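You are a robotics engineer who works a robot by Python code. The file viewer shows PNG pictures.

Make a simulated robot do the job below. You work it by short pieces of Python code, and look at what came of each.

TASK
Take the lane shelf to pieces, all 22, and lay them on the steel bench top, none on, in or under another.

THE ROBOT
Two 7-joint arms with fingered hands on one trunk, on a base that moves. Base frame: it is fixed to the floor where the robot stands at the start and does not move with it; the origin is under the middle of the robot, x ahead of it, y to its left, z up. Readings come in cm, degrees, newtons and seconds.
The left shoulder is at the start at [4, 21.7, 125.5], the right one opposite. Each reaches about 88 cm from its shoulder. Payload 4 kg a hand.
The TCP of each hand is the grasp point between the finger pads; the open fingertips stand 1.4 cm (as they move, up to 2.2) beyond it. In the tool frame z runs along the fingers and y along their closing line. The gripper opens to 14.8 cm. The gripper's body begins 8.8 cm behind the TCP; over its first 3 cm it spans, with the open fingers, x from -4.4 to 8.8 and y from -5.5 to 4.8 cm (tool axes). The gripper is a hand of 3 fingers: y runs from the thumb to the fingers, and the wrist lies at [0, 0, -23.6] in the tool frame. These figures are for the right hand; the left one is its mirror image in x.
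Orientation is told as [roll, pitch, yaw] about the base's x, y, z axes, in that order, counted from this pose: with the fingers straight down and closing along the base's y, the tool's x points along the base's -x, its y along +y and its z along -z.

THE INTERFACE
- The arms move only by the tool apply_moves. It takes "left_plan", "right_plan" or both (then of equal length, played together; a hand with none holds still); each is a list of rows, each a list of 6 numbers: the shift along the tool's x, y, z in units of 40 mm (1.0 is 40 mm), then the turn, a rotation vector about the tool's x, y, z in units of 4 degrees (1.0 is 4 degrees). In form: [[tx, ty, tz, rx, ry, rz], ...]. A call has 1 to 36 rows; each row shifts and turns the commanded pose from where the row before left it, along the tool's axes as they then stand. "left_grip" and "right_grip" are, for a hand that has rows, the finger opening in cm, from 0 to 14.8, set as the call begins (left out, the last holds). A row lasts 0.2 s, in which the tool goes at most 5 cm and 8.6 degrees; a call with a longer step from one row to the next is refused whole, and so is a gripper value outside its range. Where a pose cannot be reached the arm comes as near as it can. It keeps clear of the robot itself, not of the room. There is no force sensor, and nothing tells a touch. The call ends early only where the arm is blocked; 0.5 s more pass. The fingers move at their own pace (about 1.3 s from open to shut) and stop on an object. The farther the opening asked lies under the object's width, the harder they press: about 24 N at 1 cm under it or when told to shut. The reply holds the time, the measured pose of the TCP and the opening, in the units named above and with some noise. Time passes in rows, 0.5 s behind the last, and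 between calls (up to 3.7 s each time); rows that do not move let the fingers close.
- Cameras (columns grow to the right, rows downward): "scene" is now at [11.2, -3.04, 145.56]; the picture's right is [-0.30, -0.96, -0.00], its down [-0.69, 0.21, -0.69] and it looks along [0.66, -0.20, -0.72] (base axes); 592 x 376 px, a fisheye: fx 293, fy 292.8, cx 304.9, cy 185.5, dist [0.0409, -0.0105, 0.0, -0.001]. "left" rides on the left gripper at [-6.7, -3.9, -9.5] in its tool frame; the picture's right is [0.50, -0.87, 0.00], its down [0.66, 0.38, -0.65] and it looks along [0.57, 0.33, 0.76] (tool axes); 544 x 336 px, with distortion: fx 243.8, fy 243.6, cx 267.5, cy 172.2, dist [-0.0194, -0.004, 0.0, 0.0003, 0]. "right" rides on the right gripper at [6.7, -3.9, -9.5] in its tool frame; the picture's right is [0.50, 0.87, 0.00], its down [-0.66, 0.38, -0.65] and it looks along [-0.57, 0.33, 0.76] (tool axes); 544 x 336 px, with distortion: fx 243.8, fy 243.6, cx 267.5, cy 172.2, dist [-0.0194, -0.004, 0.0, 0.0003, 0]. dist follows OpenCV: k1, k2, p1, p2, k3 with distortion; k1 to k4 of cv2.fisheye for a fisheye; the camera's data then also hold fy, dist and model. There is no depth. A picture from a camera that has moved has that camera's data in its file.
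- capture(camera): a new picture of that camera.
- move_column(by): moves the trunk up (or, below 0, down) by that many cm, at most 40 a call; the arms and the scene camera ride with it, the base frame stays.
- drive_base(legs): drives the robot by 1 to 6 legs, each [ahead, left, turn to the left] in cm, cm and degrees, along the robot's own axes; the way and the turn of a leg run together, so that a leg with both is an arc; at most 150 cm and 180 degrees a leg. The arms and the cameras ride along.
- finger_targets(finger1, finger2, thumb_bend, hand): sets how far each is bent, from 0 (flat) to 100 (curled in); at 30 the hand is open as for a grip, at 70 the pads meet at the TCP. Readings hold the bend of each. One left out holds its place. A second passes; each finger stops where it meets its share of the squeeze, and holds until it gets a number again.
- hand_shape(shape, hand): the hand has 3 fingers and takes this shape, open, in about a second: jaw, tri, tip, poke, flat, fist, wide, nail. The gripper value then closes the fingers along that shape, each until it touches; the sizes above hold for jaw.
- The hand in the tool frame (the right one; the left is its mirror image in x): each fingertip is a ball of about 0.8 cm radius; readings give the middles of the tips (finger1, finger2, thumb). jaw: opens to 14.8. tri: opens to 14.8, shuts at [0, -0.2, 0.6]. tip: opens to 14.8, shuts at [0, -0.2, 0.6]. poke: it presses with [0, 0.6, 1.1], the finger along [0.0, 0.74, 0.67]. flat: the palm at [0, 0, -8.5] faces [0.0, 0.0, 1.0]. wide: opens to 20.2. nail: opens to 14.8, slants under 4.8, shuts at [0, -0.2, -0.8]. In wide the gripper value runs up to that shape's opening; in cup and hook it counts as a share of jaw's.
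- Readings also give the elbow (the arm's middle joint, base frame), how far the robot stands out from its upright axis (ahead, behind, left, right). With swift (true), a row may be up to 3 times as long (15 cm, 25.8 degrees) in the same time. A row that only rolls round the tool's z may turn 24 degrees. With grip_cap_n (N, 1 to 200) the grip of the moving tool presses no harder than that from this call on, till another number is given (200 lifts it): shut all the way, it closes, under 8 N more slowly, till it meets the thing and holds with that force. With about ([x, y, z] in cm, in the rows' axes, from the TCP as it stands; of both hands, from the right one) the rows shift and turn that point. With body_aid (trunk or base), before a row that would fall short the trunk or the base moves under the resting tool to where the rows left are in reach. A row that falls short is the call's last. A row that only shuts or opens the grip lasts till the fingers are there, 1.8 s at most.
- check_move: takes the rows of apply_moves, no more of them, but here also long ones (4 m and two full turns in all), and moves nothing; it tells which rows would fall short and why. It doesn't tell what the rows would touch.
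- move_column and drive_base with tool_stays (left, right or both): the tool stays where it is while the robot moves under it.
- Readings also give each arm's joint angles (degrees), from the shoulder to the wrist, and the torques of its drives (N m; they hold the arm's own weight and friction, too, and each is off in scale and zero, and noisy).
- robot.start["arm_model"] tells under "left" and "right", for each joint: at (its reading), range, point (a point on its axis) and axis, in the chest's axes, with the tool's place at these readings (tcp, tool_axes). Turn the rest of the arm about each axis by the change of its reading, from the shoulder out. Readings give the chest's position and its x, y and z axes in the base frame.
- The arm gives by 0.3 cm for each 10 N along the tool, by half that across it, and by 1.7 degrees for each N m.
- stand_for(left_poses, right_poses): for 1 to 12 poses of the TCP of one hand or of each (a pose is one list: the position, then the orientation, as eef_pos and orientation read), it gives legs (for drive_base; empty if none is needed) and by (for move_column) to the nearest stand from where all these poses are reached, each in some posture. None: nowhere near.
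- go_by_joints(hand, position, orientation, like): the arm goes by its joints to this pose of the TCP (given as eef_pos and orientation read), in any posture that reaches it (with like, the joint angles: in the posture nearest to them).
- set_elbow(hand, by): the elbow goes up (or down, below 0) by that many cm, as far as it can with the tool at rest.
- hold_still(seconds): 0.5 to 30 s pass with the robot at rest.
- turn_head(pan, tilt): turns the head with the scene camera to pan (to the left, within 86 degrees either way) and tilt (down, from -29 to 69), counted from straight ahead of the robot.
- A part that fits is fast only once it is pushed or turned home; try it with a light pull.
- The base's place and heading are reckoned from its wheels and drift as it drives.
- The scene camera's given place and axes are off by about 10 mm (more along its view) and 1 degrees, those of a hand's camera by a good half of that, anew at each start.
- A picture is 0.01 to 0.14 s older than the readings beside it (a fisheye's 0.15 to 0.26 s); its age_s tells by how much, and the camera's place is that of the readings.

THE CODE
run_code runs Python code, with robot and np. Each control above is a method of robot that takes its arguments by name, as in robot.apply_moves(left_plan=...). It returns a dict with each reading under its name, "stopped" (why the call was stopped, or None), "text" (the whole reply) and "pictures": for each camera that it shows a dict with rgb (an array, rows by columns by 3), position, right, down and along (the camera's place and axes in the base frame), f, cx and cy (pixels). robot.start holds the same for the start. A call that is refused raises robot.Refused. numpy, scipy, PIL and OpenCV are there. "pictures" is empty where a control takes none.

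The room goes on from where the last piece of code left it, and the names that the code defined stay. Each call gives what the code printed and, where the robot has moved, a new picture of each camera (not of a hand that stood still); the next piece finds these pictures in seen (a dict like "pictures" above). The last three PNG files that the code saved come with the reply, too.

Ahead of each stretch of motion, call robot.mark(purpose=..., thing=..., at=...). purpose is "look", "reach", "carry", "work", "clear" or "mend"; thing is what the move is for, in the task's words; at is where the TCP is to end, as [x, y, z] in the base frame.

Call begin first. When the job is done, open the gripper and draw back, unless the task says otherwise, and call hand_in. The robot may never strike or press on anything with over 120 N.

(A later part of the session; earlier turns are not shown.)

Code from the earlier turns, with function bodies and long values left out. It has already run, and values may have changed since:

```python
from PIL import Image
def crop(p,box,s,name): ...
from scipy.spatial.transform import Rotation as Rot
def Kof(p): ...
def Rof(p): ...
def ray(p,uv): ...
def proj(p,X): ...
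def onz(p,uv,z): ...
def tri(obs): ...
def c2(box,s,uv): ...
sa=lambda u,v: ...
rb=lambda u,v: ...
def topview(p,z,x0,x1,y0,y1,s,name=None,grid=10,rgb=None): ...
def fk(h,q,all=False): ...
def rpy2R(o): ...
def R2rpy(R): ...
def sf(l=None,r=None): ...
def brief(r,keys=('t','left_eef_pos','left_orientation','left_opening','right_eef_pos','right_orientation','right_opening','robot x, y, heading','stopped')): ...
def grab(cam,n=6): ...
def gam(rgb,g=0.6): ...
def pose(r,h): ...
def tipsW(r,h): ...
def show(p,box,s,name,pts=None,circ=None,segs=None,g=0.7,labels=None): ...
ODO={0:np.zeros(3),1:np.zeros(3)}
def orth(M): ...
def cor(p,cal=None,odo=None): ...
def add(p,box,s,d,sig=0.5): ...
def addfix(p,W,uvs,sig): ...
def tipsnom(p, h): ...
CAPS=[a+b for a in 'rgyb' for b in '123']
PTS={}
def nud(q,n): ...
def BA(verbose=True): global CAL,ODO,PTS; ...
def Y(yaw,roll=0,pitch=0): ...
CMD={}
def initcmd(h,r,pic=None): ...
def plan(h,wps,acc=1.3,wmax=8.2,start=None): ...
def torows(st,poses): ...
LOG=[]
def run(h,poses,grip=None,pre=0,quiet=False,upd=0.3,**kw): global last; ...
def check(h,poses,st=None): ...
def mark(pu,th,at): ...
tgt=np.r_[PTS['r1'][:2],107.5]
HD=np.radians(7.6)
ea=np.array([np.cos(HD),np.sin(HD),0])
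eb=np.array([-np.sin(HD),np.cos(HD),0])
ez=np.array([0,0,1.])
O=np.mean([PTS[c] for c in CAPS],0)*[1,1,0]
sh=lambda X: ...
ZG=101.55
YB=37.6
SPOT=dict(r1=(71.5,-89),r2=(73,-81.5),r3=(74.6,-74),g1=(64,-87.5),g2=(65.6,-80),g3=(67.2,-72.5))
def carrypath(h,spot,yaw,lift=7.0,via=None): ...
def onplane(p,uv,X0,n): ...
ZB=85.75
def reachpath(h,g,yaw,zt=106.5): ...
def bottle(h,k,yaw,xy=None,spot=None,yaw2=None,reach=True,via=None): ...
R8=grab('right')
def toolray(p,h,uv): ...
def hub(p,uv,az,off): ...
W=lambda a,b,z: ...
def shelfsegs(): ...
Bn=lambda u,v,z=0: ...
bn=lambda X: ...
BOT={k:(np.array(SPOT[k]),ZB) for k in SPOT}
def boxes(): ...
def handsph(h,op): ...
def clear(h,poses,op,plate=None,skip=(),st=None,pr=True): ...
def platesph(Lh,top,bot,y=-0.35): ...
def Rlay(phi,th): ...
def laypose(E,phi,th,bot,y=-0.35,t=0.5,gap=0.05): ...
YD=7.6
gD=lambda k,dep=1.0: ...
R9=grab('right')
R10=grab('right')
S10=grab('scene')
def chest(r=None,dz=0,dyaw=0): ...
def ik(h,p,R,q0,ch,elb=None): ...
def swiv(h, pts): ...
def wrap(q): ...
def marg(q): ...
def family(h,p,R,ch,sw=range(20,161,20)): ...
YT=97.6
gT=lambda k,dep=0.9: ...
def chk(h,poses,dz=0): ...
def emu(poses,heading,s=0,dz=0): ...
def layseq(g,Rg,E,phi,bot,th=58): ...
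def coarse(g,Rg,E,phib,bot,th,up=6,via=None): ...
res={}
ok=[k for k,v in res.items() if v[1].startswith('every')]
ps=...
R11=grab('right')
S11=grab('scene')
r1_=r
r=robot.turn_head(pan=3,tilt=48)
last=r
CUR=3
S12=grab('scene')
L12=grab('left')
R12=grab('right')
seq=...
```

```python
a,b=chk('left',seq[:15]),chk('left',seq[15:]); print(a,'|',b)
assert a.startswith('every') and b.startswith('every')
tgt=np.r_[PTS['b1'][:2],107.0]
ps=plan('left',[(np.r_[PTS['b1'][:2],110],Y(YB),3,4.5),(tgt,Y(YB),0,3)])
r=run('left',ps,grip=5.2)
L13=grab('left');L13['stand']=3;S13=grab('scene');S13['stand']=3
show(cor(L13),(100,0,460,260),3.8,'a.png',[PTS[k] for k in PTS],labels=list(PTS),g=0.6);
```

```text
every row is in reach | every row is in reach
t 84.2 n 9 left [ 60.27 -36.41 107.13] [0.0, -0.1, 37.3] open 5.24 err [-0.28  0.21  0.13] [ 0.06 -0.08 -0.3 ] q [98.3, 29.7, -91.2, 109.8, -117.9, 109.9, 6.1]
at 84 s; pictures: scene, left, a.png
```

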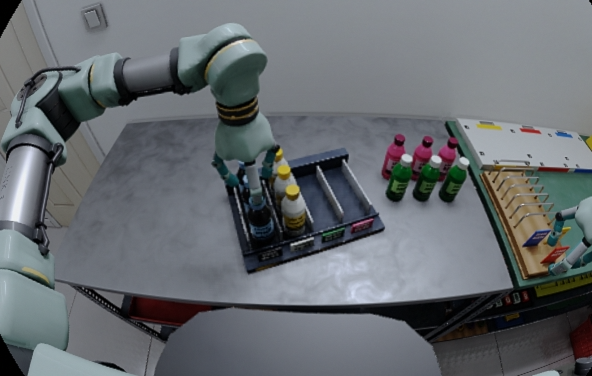

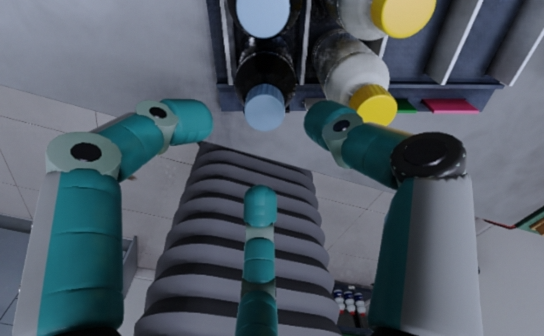

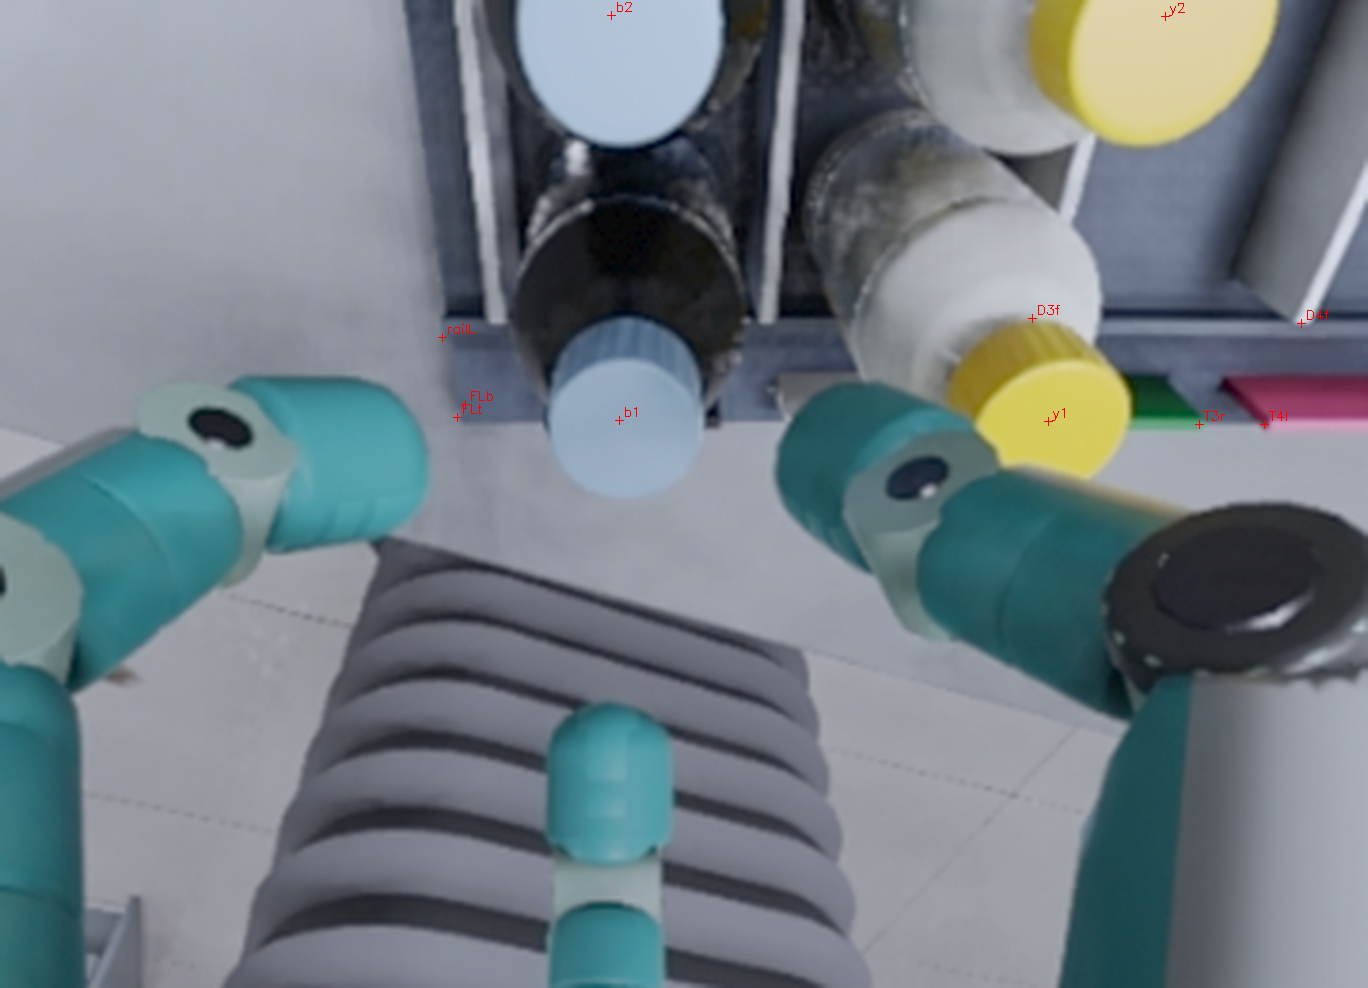

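```python
add(L13,(100,0),3.8,dict(b1=(626,427),b2=(620,28),y1=(1053,422),D4f=(1303,319),T3r=(1201,426),T4l=(1267,426),D1f=(495,321),D2f=(765,321)),0.6)
add(R9,(130,0),3.4,dict(D5b=(333,481),D4b=(528,567),D3b=(693,641),D4f=(880,125),D3f=(1074,274),T3l=(1146,131),T2r=(1195,172),T2l=(1301,277)),0.6)
add(R10,(130,0),3.4,dict(D5b=(336,487),D4b=(531,575),D3b=(695,648),D4f=(879,141),D3f=(1067,288),T3l=(1144,139),T3r=(1011,12),T2r=(1190,178),T2l=(1297,284)),0.6)
add(S10,(190,130),5.2,dict(y1=(445,375),y2=(395,273),y3=(350,183),b1=(260,435),b2=(220,328),D3f=(562,536),D4f=(716,481),FRt=(936,540)),0.6)
add(R8,(170,90),5,dict(D5b=(268,678),D5f=(952,415),D4f=(1047,633),D3b=(567,938),wallRB=(74,701),wallRF=(167,662)),0.6)
add(L12,(0,0),2.5,dict(FLt=(524,147)),0.6)
sd=BA()
def refit():
    global O,ea,eb,HD
    A=np.array([[a,b] for b in (-11,-3.667,3.667,11) for a in (-5.83,0,5.83)]); B=np.array([tocur(PTS[c])[:2] for c in CAPS]); m=B.mean(0)
    HD=np.arctan2((A[:,0]*(B-m)[:,1]-A[:,1]*(B-m)[:,0]).sum(),(A*(B-m)).sum())
    ea=np.array([np.cos(HD),np.sin(HD),0]); eb=np.array([-np.sin(HD),np.cos(HD),0]); O=np.r_[m,0]; print('O',O,np.degrees(HD))
def tocur(X):
    o=ODO[CUR];C=np.array([14,-35,0.]); return Rot.from_euler('z',-o[2],degrees=True).apply(X-C-[o[0],o[1],0])+C
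def cur(p):
    q=cor(p);Rz=Rot.from_euler('z',-ODO[CUR][2],degrees=True); q['position']=tocur(q['position'])
    for k in ('right','down','along'): q[k]=Rz.apply(q[k])
    return q
refit()
for n in PTS: print(n,tocur(PTS[n]),sh(tocur(PTS[n])),sd[3][n] if n in sd[3] else '')
```

```text
scene 0 rms 0.21 []
right 0 rms 0.28 []
scene 1 rms 0.21 []
  fix [[0.2, -2.6], [1.3, 0.3], [-0.8, -0.7], [1.4, 0.8], [-0.6, -0.3]]
right 1 rms 0.22 []
left 1 rms 0.09 []
right 1 rms 0.23 []
scene 1 rms 0.49 [('D4f', [0.6, 1.8])]
right 1 rms 0.32 []
right 1 rms 0.13 []
scene 3 rms 0.27 []
left 3 rms 0.24 []
right 1 rms 0.28 []
right 2 rms 0.22 []
scene 2 rms 0.24 []
right 1 rms 0.20 []
left 3 rms 0.19 []
  tip right [0.2 0.9]
  tip right [ 0.5 -0.6]
  tip right [ 0.9 -1.7]
  tip left [-0.1  1.6]
  tip left [0.1 0. ]
  tip left [ 0.  -1.2]
{'scene': array([-0.87,  0.48,  0.25,  1.23,  0.13, -0.93]), 'right': array([ 0.05, -0.16, -0.06,  0.2 ,  0.03, -0.01]), 'left': array([0.  , 0.18, 0.1 , 0.39, 0.27, 0.22])} {0: array([-0.04, -0.07,  0.35]), 2: array([-0.03, -0.12,  0.3 ]), 3: array([0.02, 0.1 , 0.08]), 1: array([0., 0., 0.])}
O [ 67.75 -46.89   0.  ] 7.802923015732432
FLb [ 52.56 -32.    85.98] [-13.02  16.82  85.98] [0.2  0.12 0.3 ]
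FLt [ 52.74 -31.92  87.29] [-12.84  16.87  87.29] [0.11 0.11 0.17]
FRb [ 57.19 -65.35  86.51] [-12.97 -16.85  86.51] [0.12 0.1  0.26]
FRt [ 57.22 -65.29  87.79] [-12.93 -16.8   87.79] [0.11 0.09 0.19]
b1 [ 60.49 -36.76 101.9 ] [ -5.81  11.02 101.9 ] [0.09 0.08 0.09]
b2 [ 66.24 -35.99 101.9 ] [ -0.01  11.01 101.9 ] [0.09 0.09 0.09]
b3 [ 72.02 -35.17 101.89] [  5.82  11.04 101.89] [0.13 0.11 0.09]
g1 [ 62.4  -51.37 101.88] [ -5.9   -3.71 101.88] [0.07 0.07 0.09]
g2 [ 68.25 -50.53 101.89] [  0.    -3.67 101.89] [0.1  0.09 0.09]
g3 [ 74.1  -49.73 101.89] [  5.91  -3.67 101.89] [0.1  0.09 0.09]
r1 [ 63.41 -58.59 101.89] [ -5.89 -11.01 101.89] [0.07 0.07 0.09]
r2 [ 69.24 -57.78 101.89] [  0.   -10.99 101.89] [0.09 0.08 0.09]
r3 [ 75.01 -57.01 101.89] [  5.82 -11.01 101.89] [0.12 0.1  0.09]
railL [ 56.17 -31.68  88.91] [-9.41 16.64 88.91] [0.14 0.15 0.23]
railR [ 60.79 -64.81  88.7 ] [ -9.32 -16.81  88.7 ] [0.13 0.1  0.26]
y1 [ 61.49 -44.09 101.89] [ -5.82   3.63 101.89] [0.08 0.07 0.09]
y2 [ 67.26 -43.26 101.89] [  0.01   3.66 101.89] [0.1  0.09 0.09]
y3 [ 73.05 -42.41 101.9 ] [  5.86   3.72 101.9 ] [0.12 0.09 0.09]
D3f [ 59.89 -48.02  91.74] [-7.94 -0.05 91.74] [0.09 0.09 0.13]
D4f [ 60.92 -55.24  91.73] [-7.9  -7.35 91.73] [0.08 0.08 0.12]
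D5b [ 77.74 -60.33  91.58] [  8.08 -14.67  91.58] [0.11 0.09 0.14]
D5f [ 61.86 -62.48  91.6 ] [ -7.95 -14.65  91.6 ] [0.07 0.08 0.15]
D5f0 [ 61.73 -62.7   88.32] [ -8.11 -14.85  88.32] [0.1  0.1  0.36]
T3r [ 57.26 -54.7   90.9 ] [-11.45  -6.32  90.9 ] [0.08 0.08 0.13]
T4l [ 57.53 -56.73  90.89] [-11.46  -8.36  90.89] [0.08 0.08 0.14]
T4r [ 58.27 -62.03  90.89] [-11.45 -13.71  90.89] [0.08 0.08 0.21]
wall0 [ 79.01 -62.32  87.92] [  9.06 -16.81  87.92] [0.13 0.11 0.17]
wallRB [ 81.74 -61.99  92.25] [ 11.81 -16.86  92.25] [0.16 0.11 0.18]
wallRF [ 79.1  -62.29  92.1 ] [  9.15 -16.8   92.1 ] [0.12 0.1  0.14]
D3b [ 75.69 -45.74  91.59] [ 8.03  0.07 91.59] [0.16 0.26 0.25]
D4b [ 75.51 -54.15  93.6 ] [ 6.71 -8.25 93.6 ] [4.46 4.28 7.46]
T2l [ 50.32 -25.97  75.12] [-14.42  23.09  75.12] [ 7.63 23.23 22.66]
T2r [ 46.23 -21.24  57.81] [-17.84  28.34  57.81] [12.5  32.41 40.86]
T3l [ 50.65 -34.77  70.19] [-15.3   14.33  70.19] [ 6.47 15.77 22.25]
at 84 s; pictures: none, as the robot has not moved
```

```python
ZDT=91.65;ZTT=90.9
XY={k:tocur(PTS[k])[:2] for k in CAPS}
bsph=np.array([[0,0,z,2.4] for z in (5,8,11.3)]+[[2.2*np.cos(t),2.2*np.sin(t),13.6,0.2] for t in np.arange(8)*np.pi/4])
viaL=lambda k:XY[k]+7.5*eb[:2]
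sv=[x.copy() for x in CMD['left']]; Bsv=dict(BOT)
for k in ('b1','b2','b3','y1','y2','y3'):
    CMD['left']=[np.r_[XY[k],ZG],Y(YB)]; ps=carrypath('left',SPOT[k],18.2,via=viaL(k)); print(k,len(ps),end='')
    clear('left',ps,2.4,bsph,skip=(k,'tray','bench')); BOT[k]=(SPOT[k],ZB)
CMD['left']=sv; BOT=Bsv
run('left',plan('left',[(np.r_[XY['b1'],ZG],Y(YB),0,2.5)]))
im=bottle('left','b1',YB,reach=False,yaw2=18.2,via=viaL('b1')); Image.fromarray(im).save('a.png')
```

```text
b1 19  clear: plate-rail 0.9@0, plate-D1 1.0@0, plate-D2 1.0@0, plate-b2 1.1@2, hand-y1 2.4@0, plate-y1 2.5@0
b2 16  clear: plate-D1 1.0@0, plate-D2 1.0@0, plate-b3 1.1@2, hand-y2 2.3@0, hand-b1 2.3@15, plate-y2 2.4@0
b3 14  clear: plate-D1 1.0@0, plate-wall 1.0@0, plate-D2 1.1@0, hand-y3 2.3@0, hand-b2 2.3@13, plate-y3 2.4@0
y1 19  clear: plate-rail 0.9@0, plate-D3 1.0@0, plate-D2 1.1@0, plate-y2 1.1@2, plate-b1 2.5@15, hand-y2 2.6@0
y2 17  clear: plate-D3 1.0@0, plate-D2 1.0@0, plate-y3 1.1@3, hand-y1 2.3@16, plate-b2 2.5@13, plate-y1 2.5@13
y3 15  clear: plate-wall 0.9@0, plate-D2 1.0@0, plate-D3 1.1@0, hand-y2 2.3@14, plate-b3 2.4@9, plate-D1 2.5@7
t 85.5 n 4 left [ 60.36 -36.73 101.76] [0.0, -0.1, 37.3] open 5.24 err [-0.13  0.03  0.21] [ 0.06 -0.08 -0.3 ] q [92.5, 29.4, -93.6, 110.2, -122.3, 105.3, 8.9]  
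b1 closed 2.34 centre [0.06 0.01 0.52]
t 91.4 n 19 left [82.91 -8.18 99.75] [-0.1, 0.0, 18.4] open 2.4 err [0.06 0.18 0.24] [-0.09 -0.03  0.2 ] q [94.4, 44.8, -105.1, 56.8, -110.5, 97.8, -76.6]
at 93 s; pictures: scene, left, a.png
```

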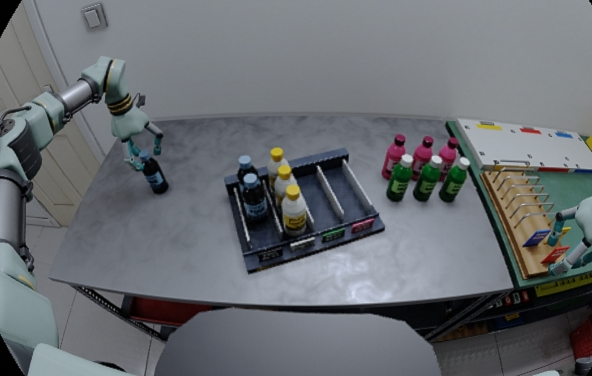

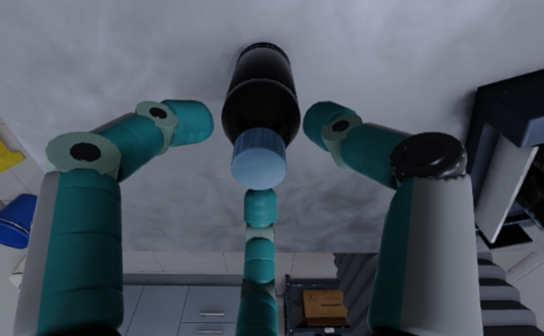

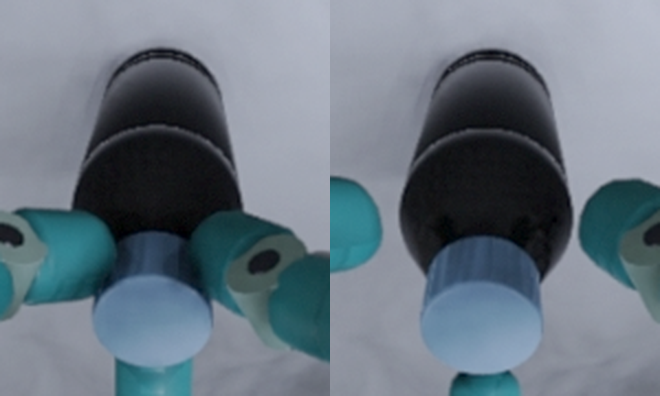

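```python
BOT['b1']=(SPOT['b1'],ZB)
ims=[]
for k in ('b2','b3'):
    ims.append(bottle('left',k,YB,xy=XY[k],yaw2=18.2,via=viaL(k))); BOT[k]=(SPOT[k],ZB)
Image.fromarray(np.hstack(ims)).save('a.png')
```

```text
t 97.1 n 14 left [ 66.09 -35.84 101.61] [-0.1, 0.2, 37.6] open 5.24 err [-0.15  0.15  0.06] [-0.2  0.1  0. ] q [93.0, 29.6, -94.7, 98.4, -120.6, 104.2, -2.4]  
b2 closed 2.39 centre [0.05 0.02 0.49]
t 103.0 n 16 left [ 81.32 -15.51  99.49] [-0.1, 0.0, 18.4] open 2.37 err [-0.04 -0.    0.03] [-0.09 -0.03  0.2 ] q [94.4, 41.4, -103.8, 65.0, -112.0, 97.7, -64.6]  
t 107.2 n 12 left [ 72.   -35.08 101.59] [0.2, -0.2, 37.7] open 5.24 err [-0.02  0.09  0.04] [ 0.28 -0.04  0.1 ] q [94.4, 27.6, -97.2, 84.4, -117.9, 102.6, -13.8]  
b3 closed 2.35 centre [0.02 0.09 0.51]
t 112.5 n 14 left [ 79.9  -22.66  99.58] [0.1, 0.0, 18.2] open 2.35 err [ 0.03 -0.01  0.12] [ 0.09  0.03 -0.  ] q [94.6, 35.5, -103.4, 68.7, -112.3, 97.6, -55.3]
at 114 s; pictures: scene, left, a.png
```

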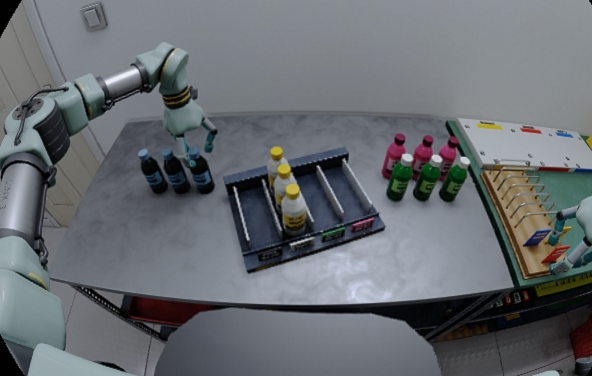

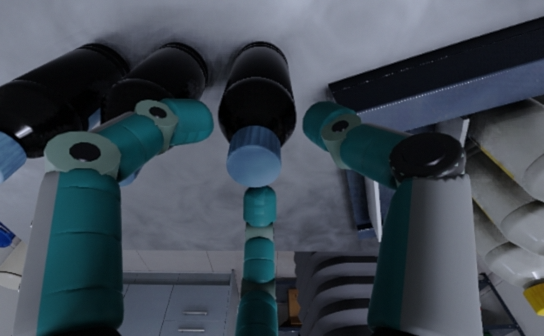

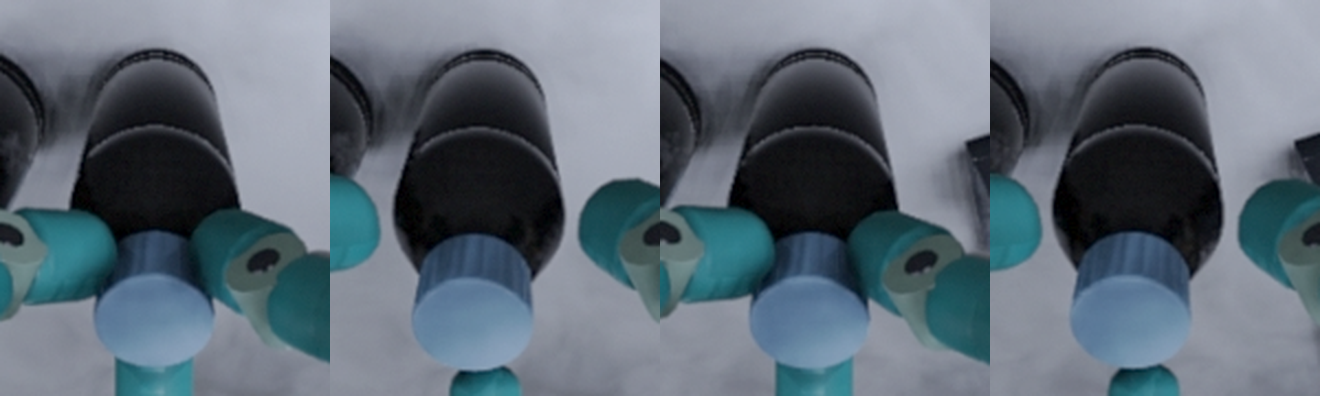

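```python
L14=grab('left');L14['stand']=3
ims=[]
for k in ('y1','y2','y3'):
    ims.append(bottle('left',k,18.2,xy=XY[k],via=viaL(k))); BOT[k]=(SPOT[k],ZB)
Image.fromarray(np.vstack([np.hstack(ims[:2]),np.hstack([ims[2],ims[2]*0])])).save('a.png')
```

```text
t 117.0 n 13 left [ 61.39 -44.06 101.68] [-0.2, 0.2, 18.3] open 5.21 err [-0.1   0.03  0.13] [-0.25  0.13  0.1 ] q [93.6, 17.9, -95.3, 97.8, -119.2, 102.5, -10.0]  
y1 closed 2.27 centre [0.04 0.11 0.58]
t 122.8 n 18 left [75.76 -6.77 99.61] [-0.3, 0.2, 18.3] open 2.28 err [0.05 0.1  0.13] [-0.35  0.1   0.1 ] q [96.1, 57.8, -104.4, 82.1, -114.8, 97.3, -63.8]  
t 128.2 n 15 left [ 67.39 -43.33 101.54] [-0.2, 0.2, 18.3] open 5.33 err [ 0.13 -0.07 -0.01] [-0.25  0.13  0.1 ] q [93.6, 17.8, -96.5, 85.7, -117.8, 101.9, -21.8]  
y2 closed 2.3 centre [0.09 0.02 0.56]
t 133.7 n 16 left [ 74.37 -13.99  99.46] [0.1, 0.2, 18.3] open 2.28 err [0.15 0.03 0.01] [0.03 0.22 0.1 ] q [96.0, 52.2, -104.1, 88.3, -115.4, 96.7, -51.7]  
t 138.7 n 13 left [ 73.11 -42.42 101.58] [0.1, 0.2, 18.3] open 5.17 err [ 0.06 -0.01  0.03] [0.03 0.22 0.1 ] q [93.9, 15.6, -98.2, 70.7, -115.7, 101.8, -34.7]  
y3 closed 2.34 centre [-0.01 -0.03  0.56]
t 143.8 n 14 left [ 72.65 -21.07  99.6 ] [0.0, 0.1, 18.3] open 0.0 err [-0.07  0.09  0.14] [-0.03  0.09  0.1 ] q [95.0, 45.9, -102.3, 92.2, -116.5, 97.1, -41.4]  
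Traceback (most recent call last):
  File "code41", line 5, in <module>
    ims.append(bottle('left',k,18.2,xy=XY[k],via=viaL(k))); BOT[k]=(SPOT[k],ZB)
               ~~~~~~^^^^^^^^^^^^^^^^^^^^^^^^^^^^^^^^^^^^
  File "code22", line 17, in bottle
    assert 2.1<r[h+'_opening']<2.9
           ^^^^^^^^^^^^^^^^^^^^^^^
AssertionError
at 144 s; pictures: scene, left
```

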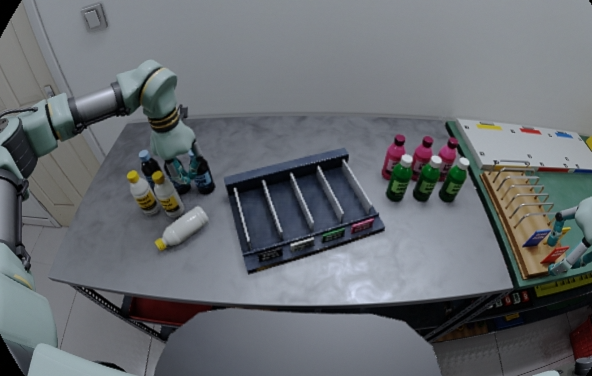

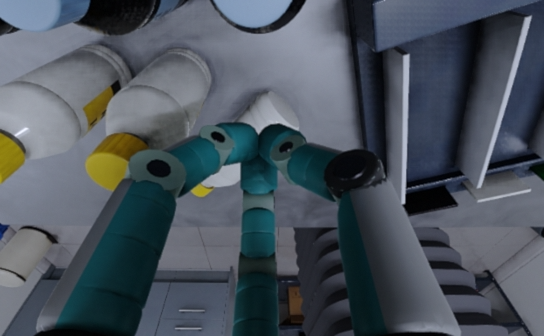

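```python
Sa=dict(seen['scene']);Sa['cam']='scene';Sa['stand']=3
S15=grab('scene');S15['stand']=3;L15=grab('left');L15['stand']=3
a=show(cur(Sa),(100,130,270,290),4,None,g=0.7); b=show(cur(S15),(100,130,270,290),4,None,g=0.7)
Image.fromarray(np.hstack([a,b])).save('a.png')
show(cur(S15),(200,120,410,290),6,'b.png',segs=shelfsegs(),g=0.6)
show(cur(L15),(0,0,544,260),2.6,'c.png',segs=shelfsegs(),g=0.6)
print(last['left_joint torques'],last['left_fingertips'])
for h,r in LOG[-14:]: print(r['t'],r['left_eef_pos'],r['left_opening'],r['left_bend'],r['left_fingertips'])
```

```text
[18.57, -0.39, 6.18, -0.44, 0.04, -0.07, 0.09] [[-0.71, 0.37, 0.69], [0.63, 0.41, 0.65], [-0.04, -0.73, 0.7]]
109.1 [72.02, -35.11, 101.54] 2.35 [64.0, 64.0, 64.0] [[-1.54, 1.01, 0.49], [1.62, 1.01, 0.53], [-0.01, -1.76, 0.51]]
112.5 [79.9, -22.66, 99.58] 2.35 [65.0, 64.0, 64.0] [[-1.67, 0.9, 0.46], [1.63, 0.89, 0.43], [-0.01, -1.76, 0.51]]
113.8 [79.87, -22.7, 99.56] 5.16 [56.0, 56.0, 56.0] [[-3.02, 1.66, 0.58], [2.99, 1.65, 0.6], [0.01, -3.39, 0.63]]
117.0 [61.39, -44.06, 101.68] 5.21 [56.0, 56.0, 56.0] [[-3.02, 1.66, 0.58], [2.99, 1.65, 0.6], [0.01, -3.39, 0.63]]
118.8 [61.41, -44.05, 101.64] 2.27 [64.0, 63.0, 64.0] [[-1.64, 0.89, 0.55], [1.73, 1.1, 0.61], [0.03, -1.67, 0.57]]
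122.8 [75.76, -6.77, 99.61] 2.28 [65.0, 64.0, 64.0] [[-1.64, 0.89, 0.55], [1.63, 0.99, 0.5], [-0.02, -1.74, 0.42]]
124.5 [75.46, -6.92, 99.46] 5.33 [56.0, 56.0, 56.0] [[-2.98, 1.73, 0.55], [3.04, 1.68, 0.67], [-0.03, -3.42, 0.61]]
128.2 [67.39, -43.33, 101.54] 5.33 [56.0, 56.0, 56.0] [[-2.98, 1.73, 0.55], [3.04, 1.68, 0.67], [-0.03, -3.42, 0.61]]
130.1 [67.41, -43.33, 101.5] 2.3 [64.0, 63.0, 64.0] [[-1.55, 0.88, 0.64], [1.81, 0.96, 0.54], [0.02, -1.77, 0.5]]
133.7 [74.37, -13.99, 99.46] 2.28 [65.0, 64.0, 64.0] [[-1.55, 0.88, 0.64], [1.74, 1.03, 0.63], [0.01, -1.76, 0.49]]
134.9 [74.33, -14.2, 99.33] 5.18 [56.0, 56.0, 56.0] [[-2.9, 1.68, 0.61], [2.95, 1.7, 0.6], [0.05, -3.31, 0.54]]
138.7 [73.11, -42.42, 101.58] 5.17 [56.0, 56.0, 56.0] [[-2.9, 1.68, 0.61], [2.95, 1.7, 0.6], [0.05, -3.31, 0.54]]
140.4 [73.11, -42.4, 101.55] 2.34 [65.0, 65.0, 63.0] [[-1.59, 0.95, 0.59], [1.51, 0.94, 0.6], [0.05, -1.99, 0.5]]
143.8 [72.65, -21.07, 99.6] 0.0 [70.0, 70.0, 70.0] [[-0.71, 0.37, 0.69], [0.63, 0.41, 0.65], [-0.04, -0.73, 0.7]]
at 144 s; pictures: a.png, b.png, c.png
```

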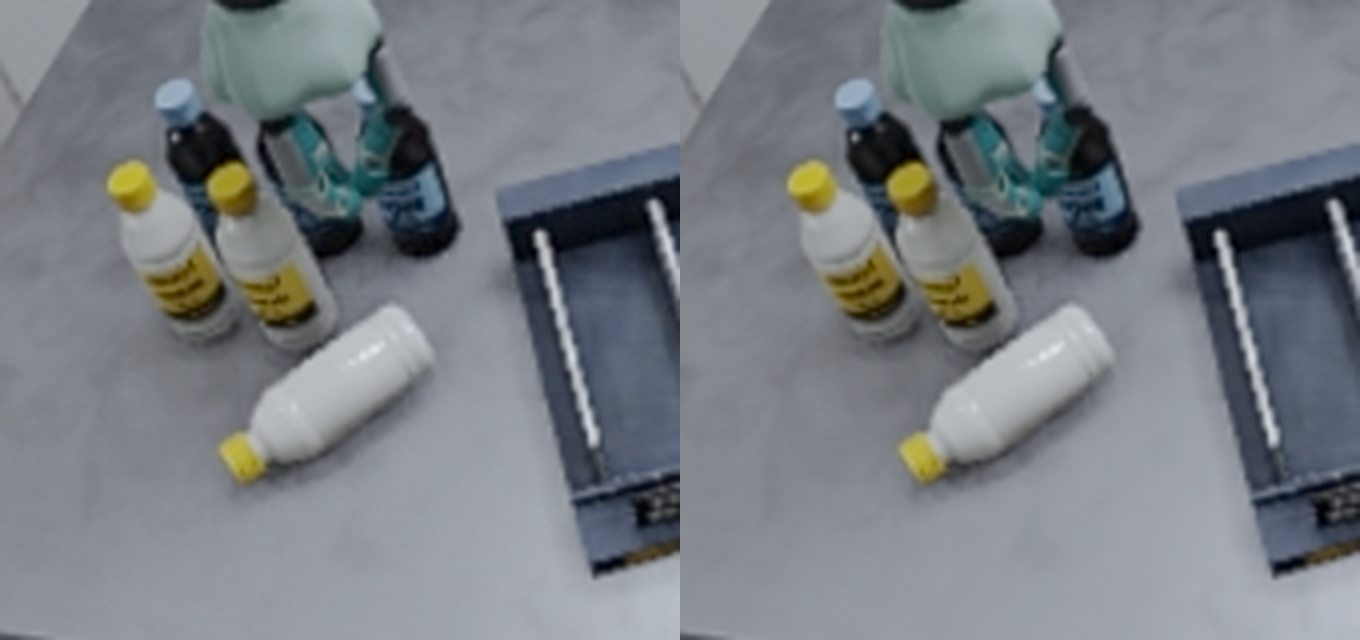

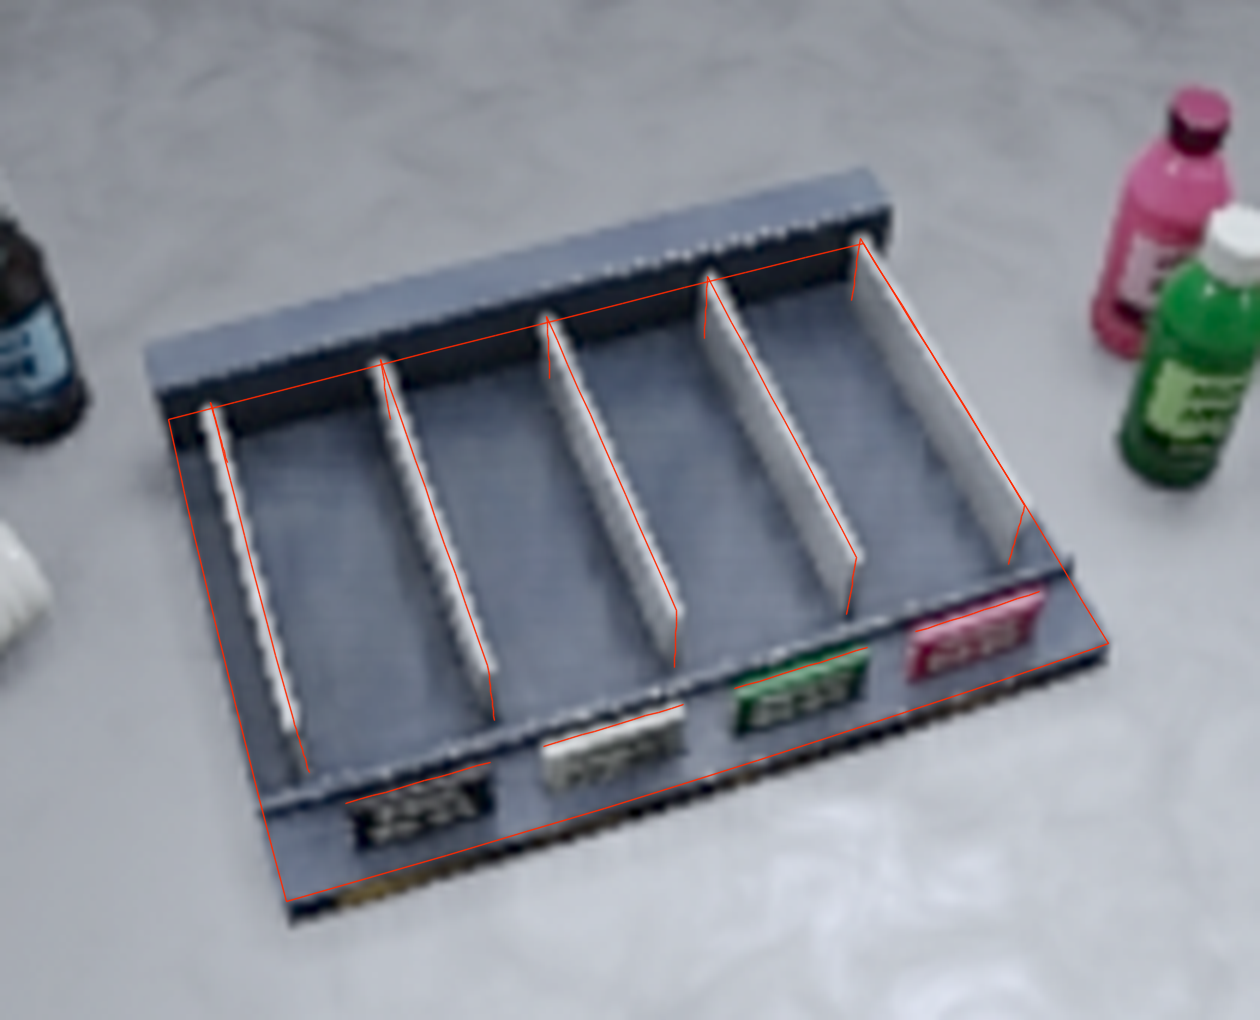

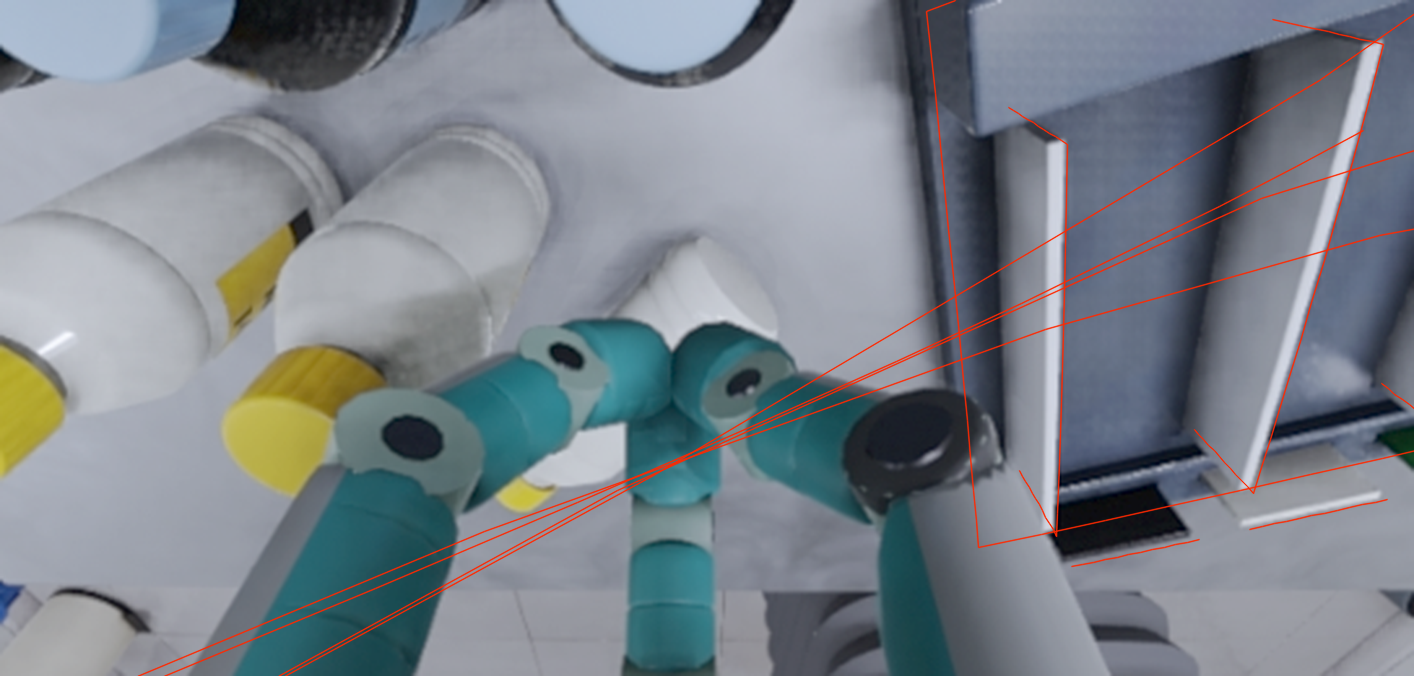

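```python
q=cur(S15); f=lambda uv:c2((100,130),4,uv)
for nm,uv in [('capend',(232,463)),('cap',(243,457)),('shoulder',(300,420)),('base',(408,335))]:
    X=onz(q,f(uv),ZB+2.35); print(nm,X,bn(X))
for k,uv in [('y1',(132,182)),('y2',(231,182)),('b1',(176,97))]:
    X=onz(q,f(uv),ZB+14.15); print(k,X,SPOT[k])
def botcirc(c,d):
    d=d/np.linalg.norm(d); a=np.cross(d,[0.01,0.02,1]);a/=np.linalg.norm(a);b=np.cross(d,a); s=[]
    t=np.linspace(0,2*np.pi,17)
    for l,r_ in ((0,2.33),(9.8,2.35),(12.5,1.33),(14.15,1.33)):
        pts=c+l*d+r_*(np.outer(np.cos(t),a)+np.outer(np.sin(t),b)); s+=list(zip(pts[:-1],pts[1:]))
    return s
cb=onz(q,f((408,335)),ZB+2.35); cc=onz(q,f((232,463)),ZB+2.35); print(np.linalg.norm(cc-cb),np.degrees(np.arctan2(*(cb-cc)[1::-1])))
segs=botcirc(cb,cc-cb)
for k in ('y1','y2'): segs+=botcirc(np.r_[SPOT[k],ZB],ez)
show(q,(115,160,225,265),11,'a.png',segs=segs,g=0.7)
show(cur(L15),(60,30,330,220),5,'b.png',segs=segs,g=0.7);
```

```text
capend [ 62.01 -10.64  88.1 ] [12.36 86.11]
cap [ 62.34 -11.35  88.1 ] [12.83 85.48]
shoulder [ 64.46 -14.98  88.1 ] [15.64 82.36]
base [ 69.72 -21.87  88.1 ] [22.2  76.69]
y1 [75.09 -7.07 99.9 ] [75.71 -6.87]
y2 [ 73.58 -13.97  99.9 ] [ 74.22 -14.02]
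b1 [82.35 -8.67 99.9 ] [82.85 -8.36]
13.616739039730643 -55.538415718001325
at 144 s; pictures: a.png, b.png
```

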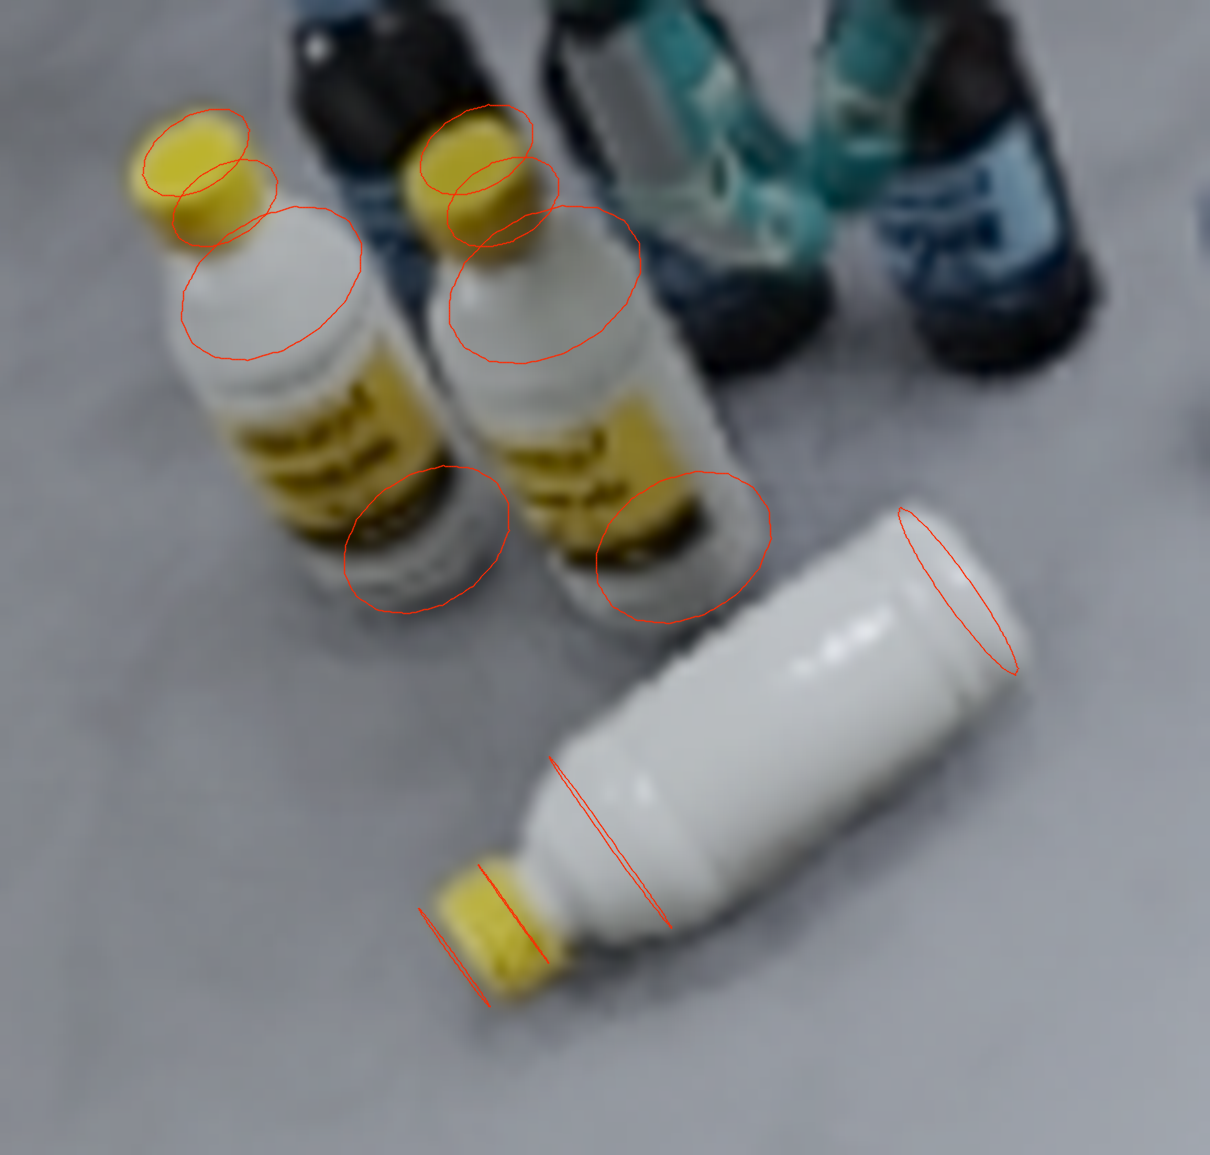

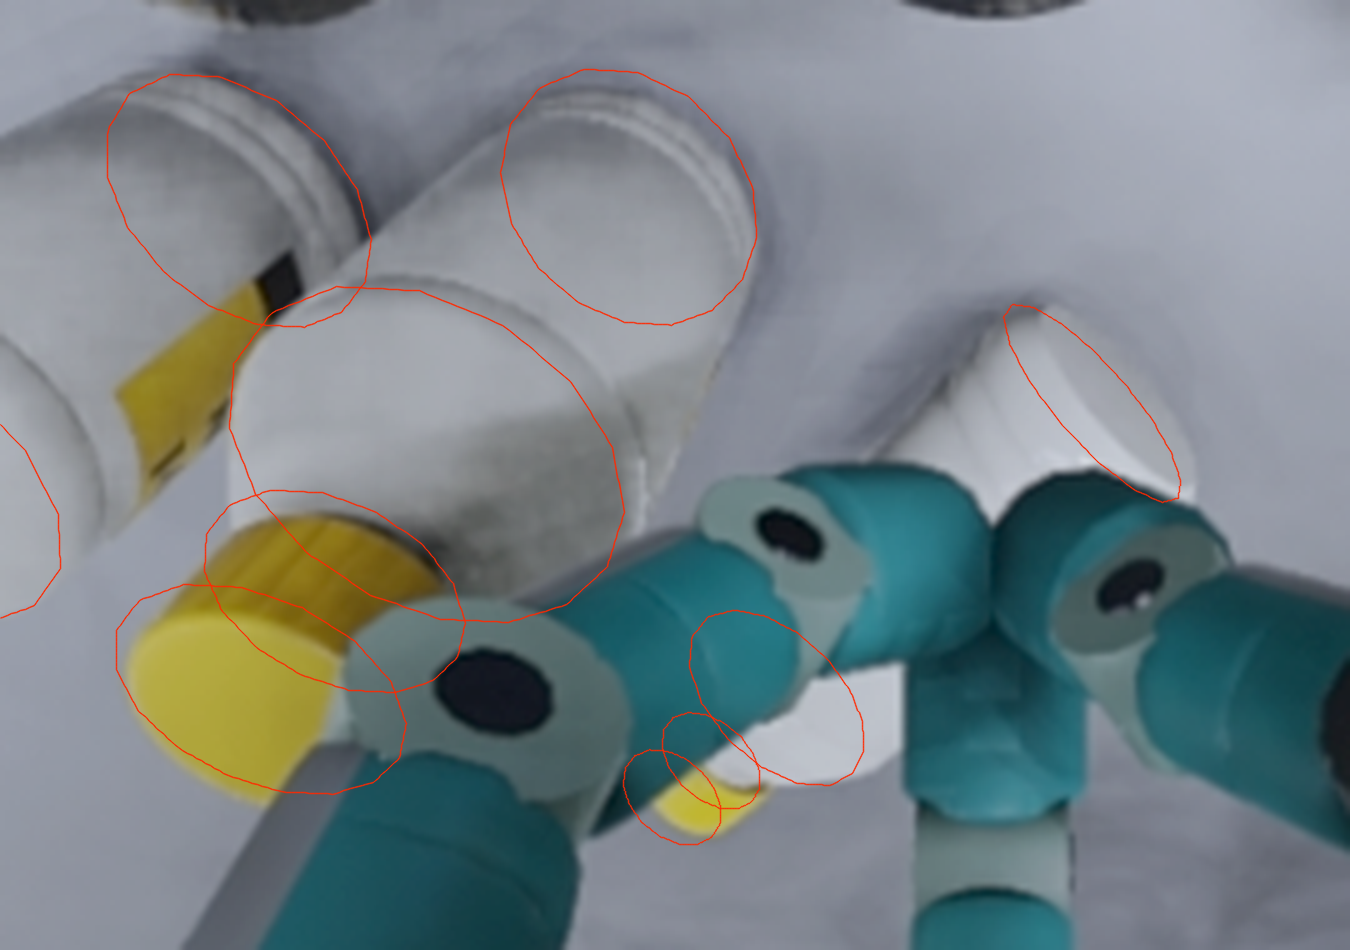

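```python
cb=np.array([70.3,-22.0,ZB+2.35]); PH=-55.3; dax=np.array([np.cos(np.radians(PH)),np.sin(np.radians(PH)),0])
BOT.pop('y3'); BOT['y1']=(np.array([75.55,-6.95]),ZB); BOT['y2']=(np.array([74.05,-14.1]),ZB)
TH=68; Rg=Rlay(PH,TH)
ring=cb-dax*(14.15-1.15)+[0,0,0.4]; gp=ring-Rg[:,2]*0.55; pre=gp-Rg[:,2]*4.5+[0,0,0.3]
p,R=CMD['left']
ps=plan('left',[(p+[-3,0,3],Rlay(-68,4),3,3.5),(np.array([60,-12,100.]),Rlay(PH,40),5,4.5),(pre+[-0.3,0.4,2],Rlay(PH,64),1.5,3),(pre,Rg,0,2)])
clear('left',ps,4.4); clear('left',[(gp,Rg)],4.4,st=(pre,Rg))
piv=cb-[0,0,2.35]; axr=np.cross(ez,dax)
def tip_pose(al,gp=gp,Rg=Rg,lift=0.0):
    Q=Rot.from_rotvec(axr*np.radians(al)).as_matrix(); return piv+Q@(gp-piv)+[0,0,lift],Q@Rg
arc=[tip_pose(a) for a in range(10,91,10)]; print(arc[-1][0],R2rpy(arc[-1][1]),bn(piv+2.35*dax))
clear('left',arc,2.4,st=(gp,Rg))
print(len(ps),chk('left',ps+[(gp,Rg)]+arc))
family('left',gp,Rg,chest())
```

```text
clear: hand-y2 1.7@0, hand-bench 2.4@12, hand-b3 3.7@0, hand-b2 3.9@0, hand-y1 7.5@4, hand-wall 7.8@0
  clear: hand-bench 0.4@0, hand-y2 7.2@0, hand-y1 7.5@0, hand-b2 14.4@0, hand-b1 14.8@0, hand-b3 16.1@0
[ 71.98 -24.43  99.26] [22.   0.  34.7] [24.51 75.07]
  clear: hand-bench 1.7@0, hand-y2 2.1@6, hand-b3 3.8@8, hand-y1 5.9@4, hand-wall 6.0@8, hand-b2 7.1@8
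13 every row is in reach
   20 [  -6.   16.   41.  104. -131.  103.  -99.] m 33 | alt [ 174.  164. -139.] m -17
   40 [ -14.   27.   29.  104. -112.   80.  -88.] m 40 | alt [ 166.  153. -151.] m -6
   60 [-21.  40.  18. 104. -94.  59. -83.] m 40 | alt [ 159.  140. -162.] m -15
   80 [-25.  53.   7. 104. -72.  40. -87.] m 40 | alt [ 155.  127. -173.] m -26
   100 [ -25.   67.   -8.  104.  -35.   25. -109.] m 40 | alt [155. 113. 172.] m -25
   120 [  -5.   79.  -42.  104.   22.   25. -159.] m 13 | alt [175. 101. 138.] m -5
   140 [  76.   80. -136.  104.   52.   39.  170.] m 2 | alt [-104.  100.   44.] m -38
   160 [  97.   67. -171.  104.   62.   59.  156.] m -24 | alt [-83. 113.   9.] m -17
at 144 s; pictures: scene
```

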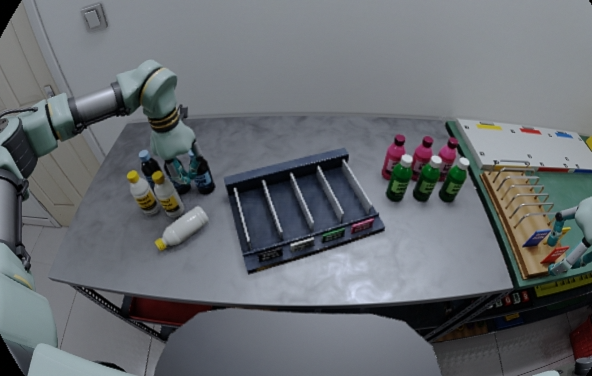

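```python
mark('mend','white bottle (back)',gp)
r=run('left',ps,grip=4.4); print(r['left_elbow'])
L16=grab('left');L16['stand']=3;S16=grab('scene');S16['stand']=3
segs=botcirc(cb,-dax)
show(cur(L16),(130,40,400,280),5,'a.png',segs=segs,g=0.7)
show(cur(S16),(90,160,230,290),8,'b.png',segs=segs,g=0.7);
```

```text
t 148.9 n 13 left [60.32 -7.51 90.66] [-68.0, -0.1, 34.7] open 4.43 err [ 0.09 -0.05 -0.03] [ 0.06 -0.08 -0.  ] q [-25.0, 37.6, 28.6, 105.9, -95.1, 68.5, -87.4]  
[20.01, 9.66, 99.11]
at 149 s; pictures: scene, left, a.png, b.png
```

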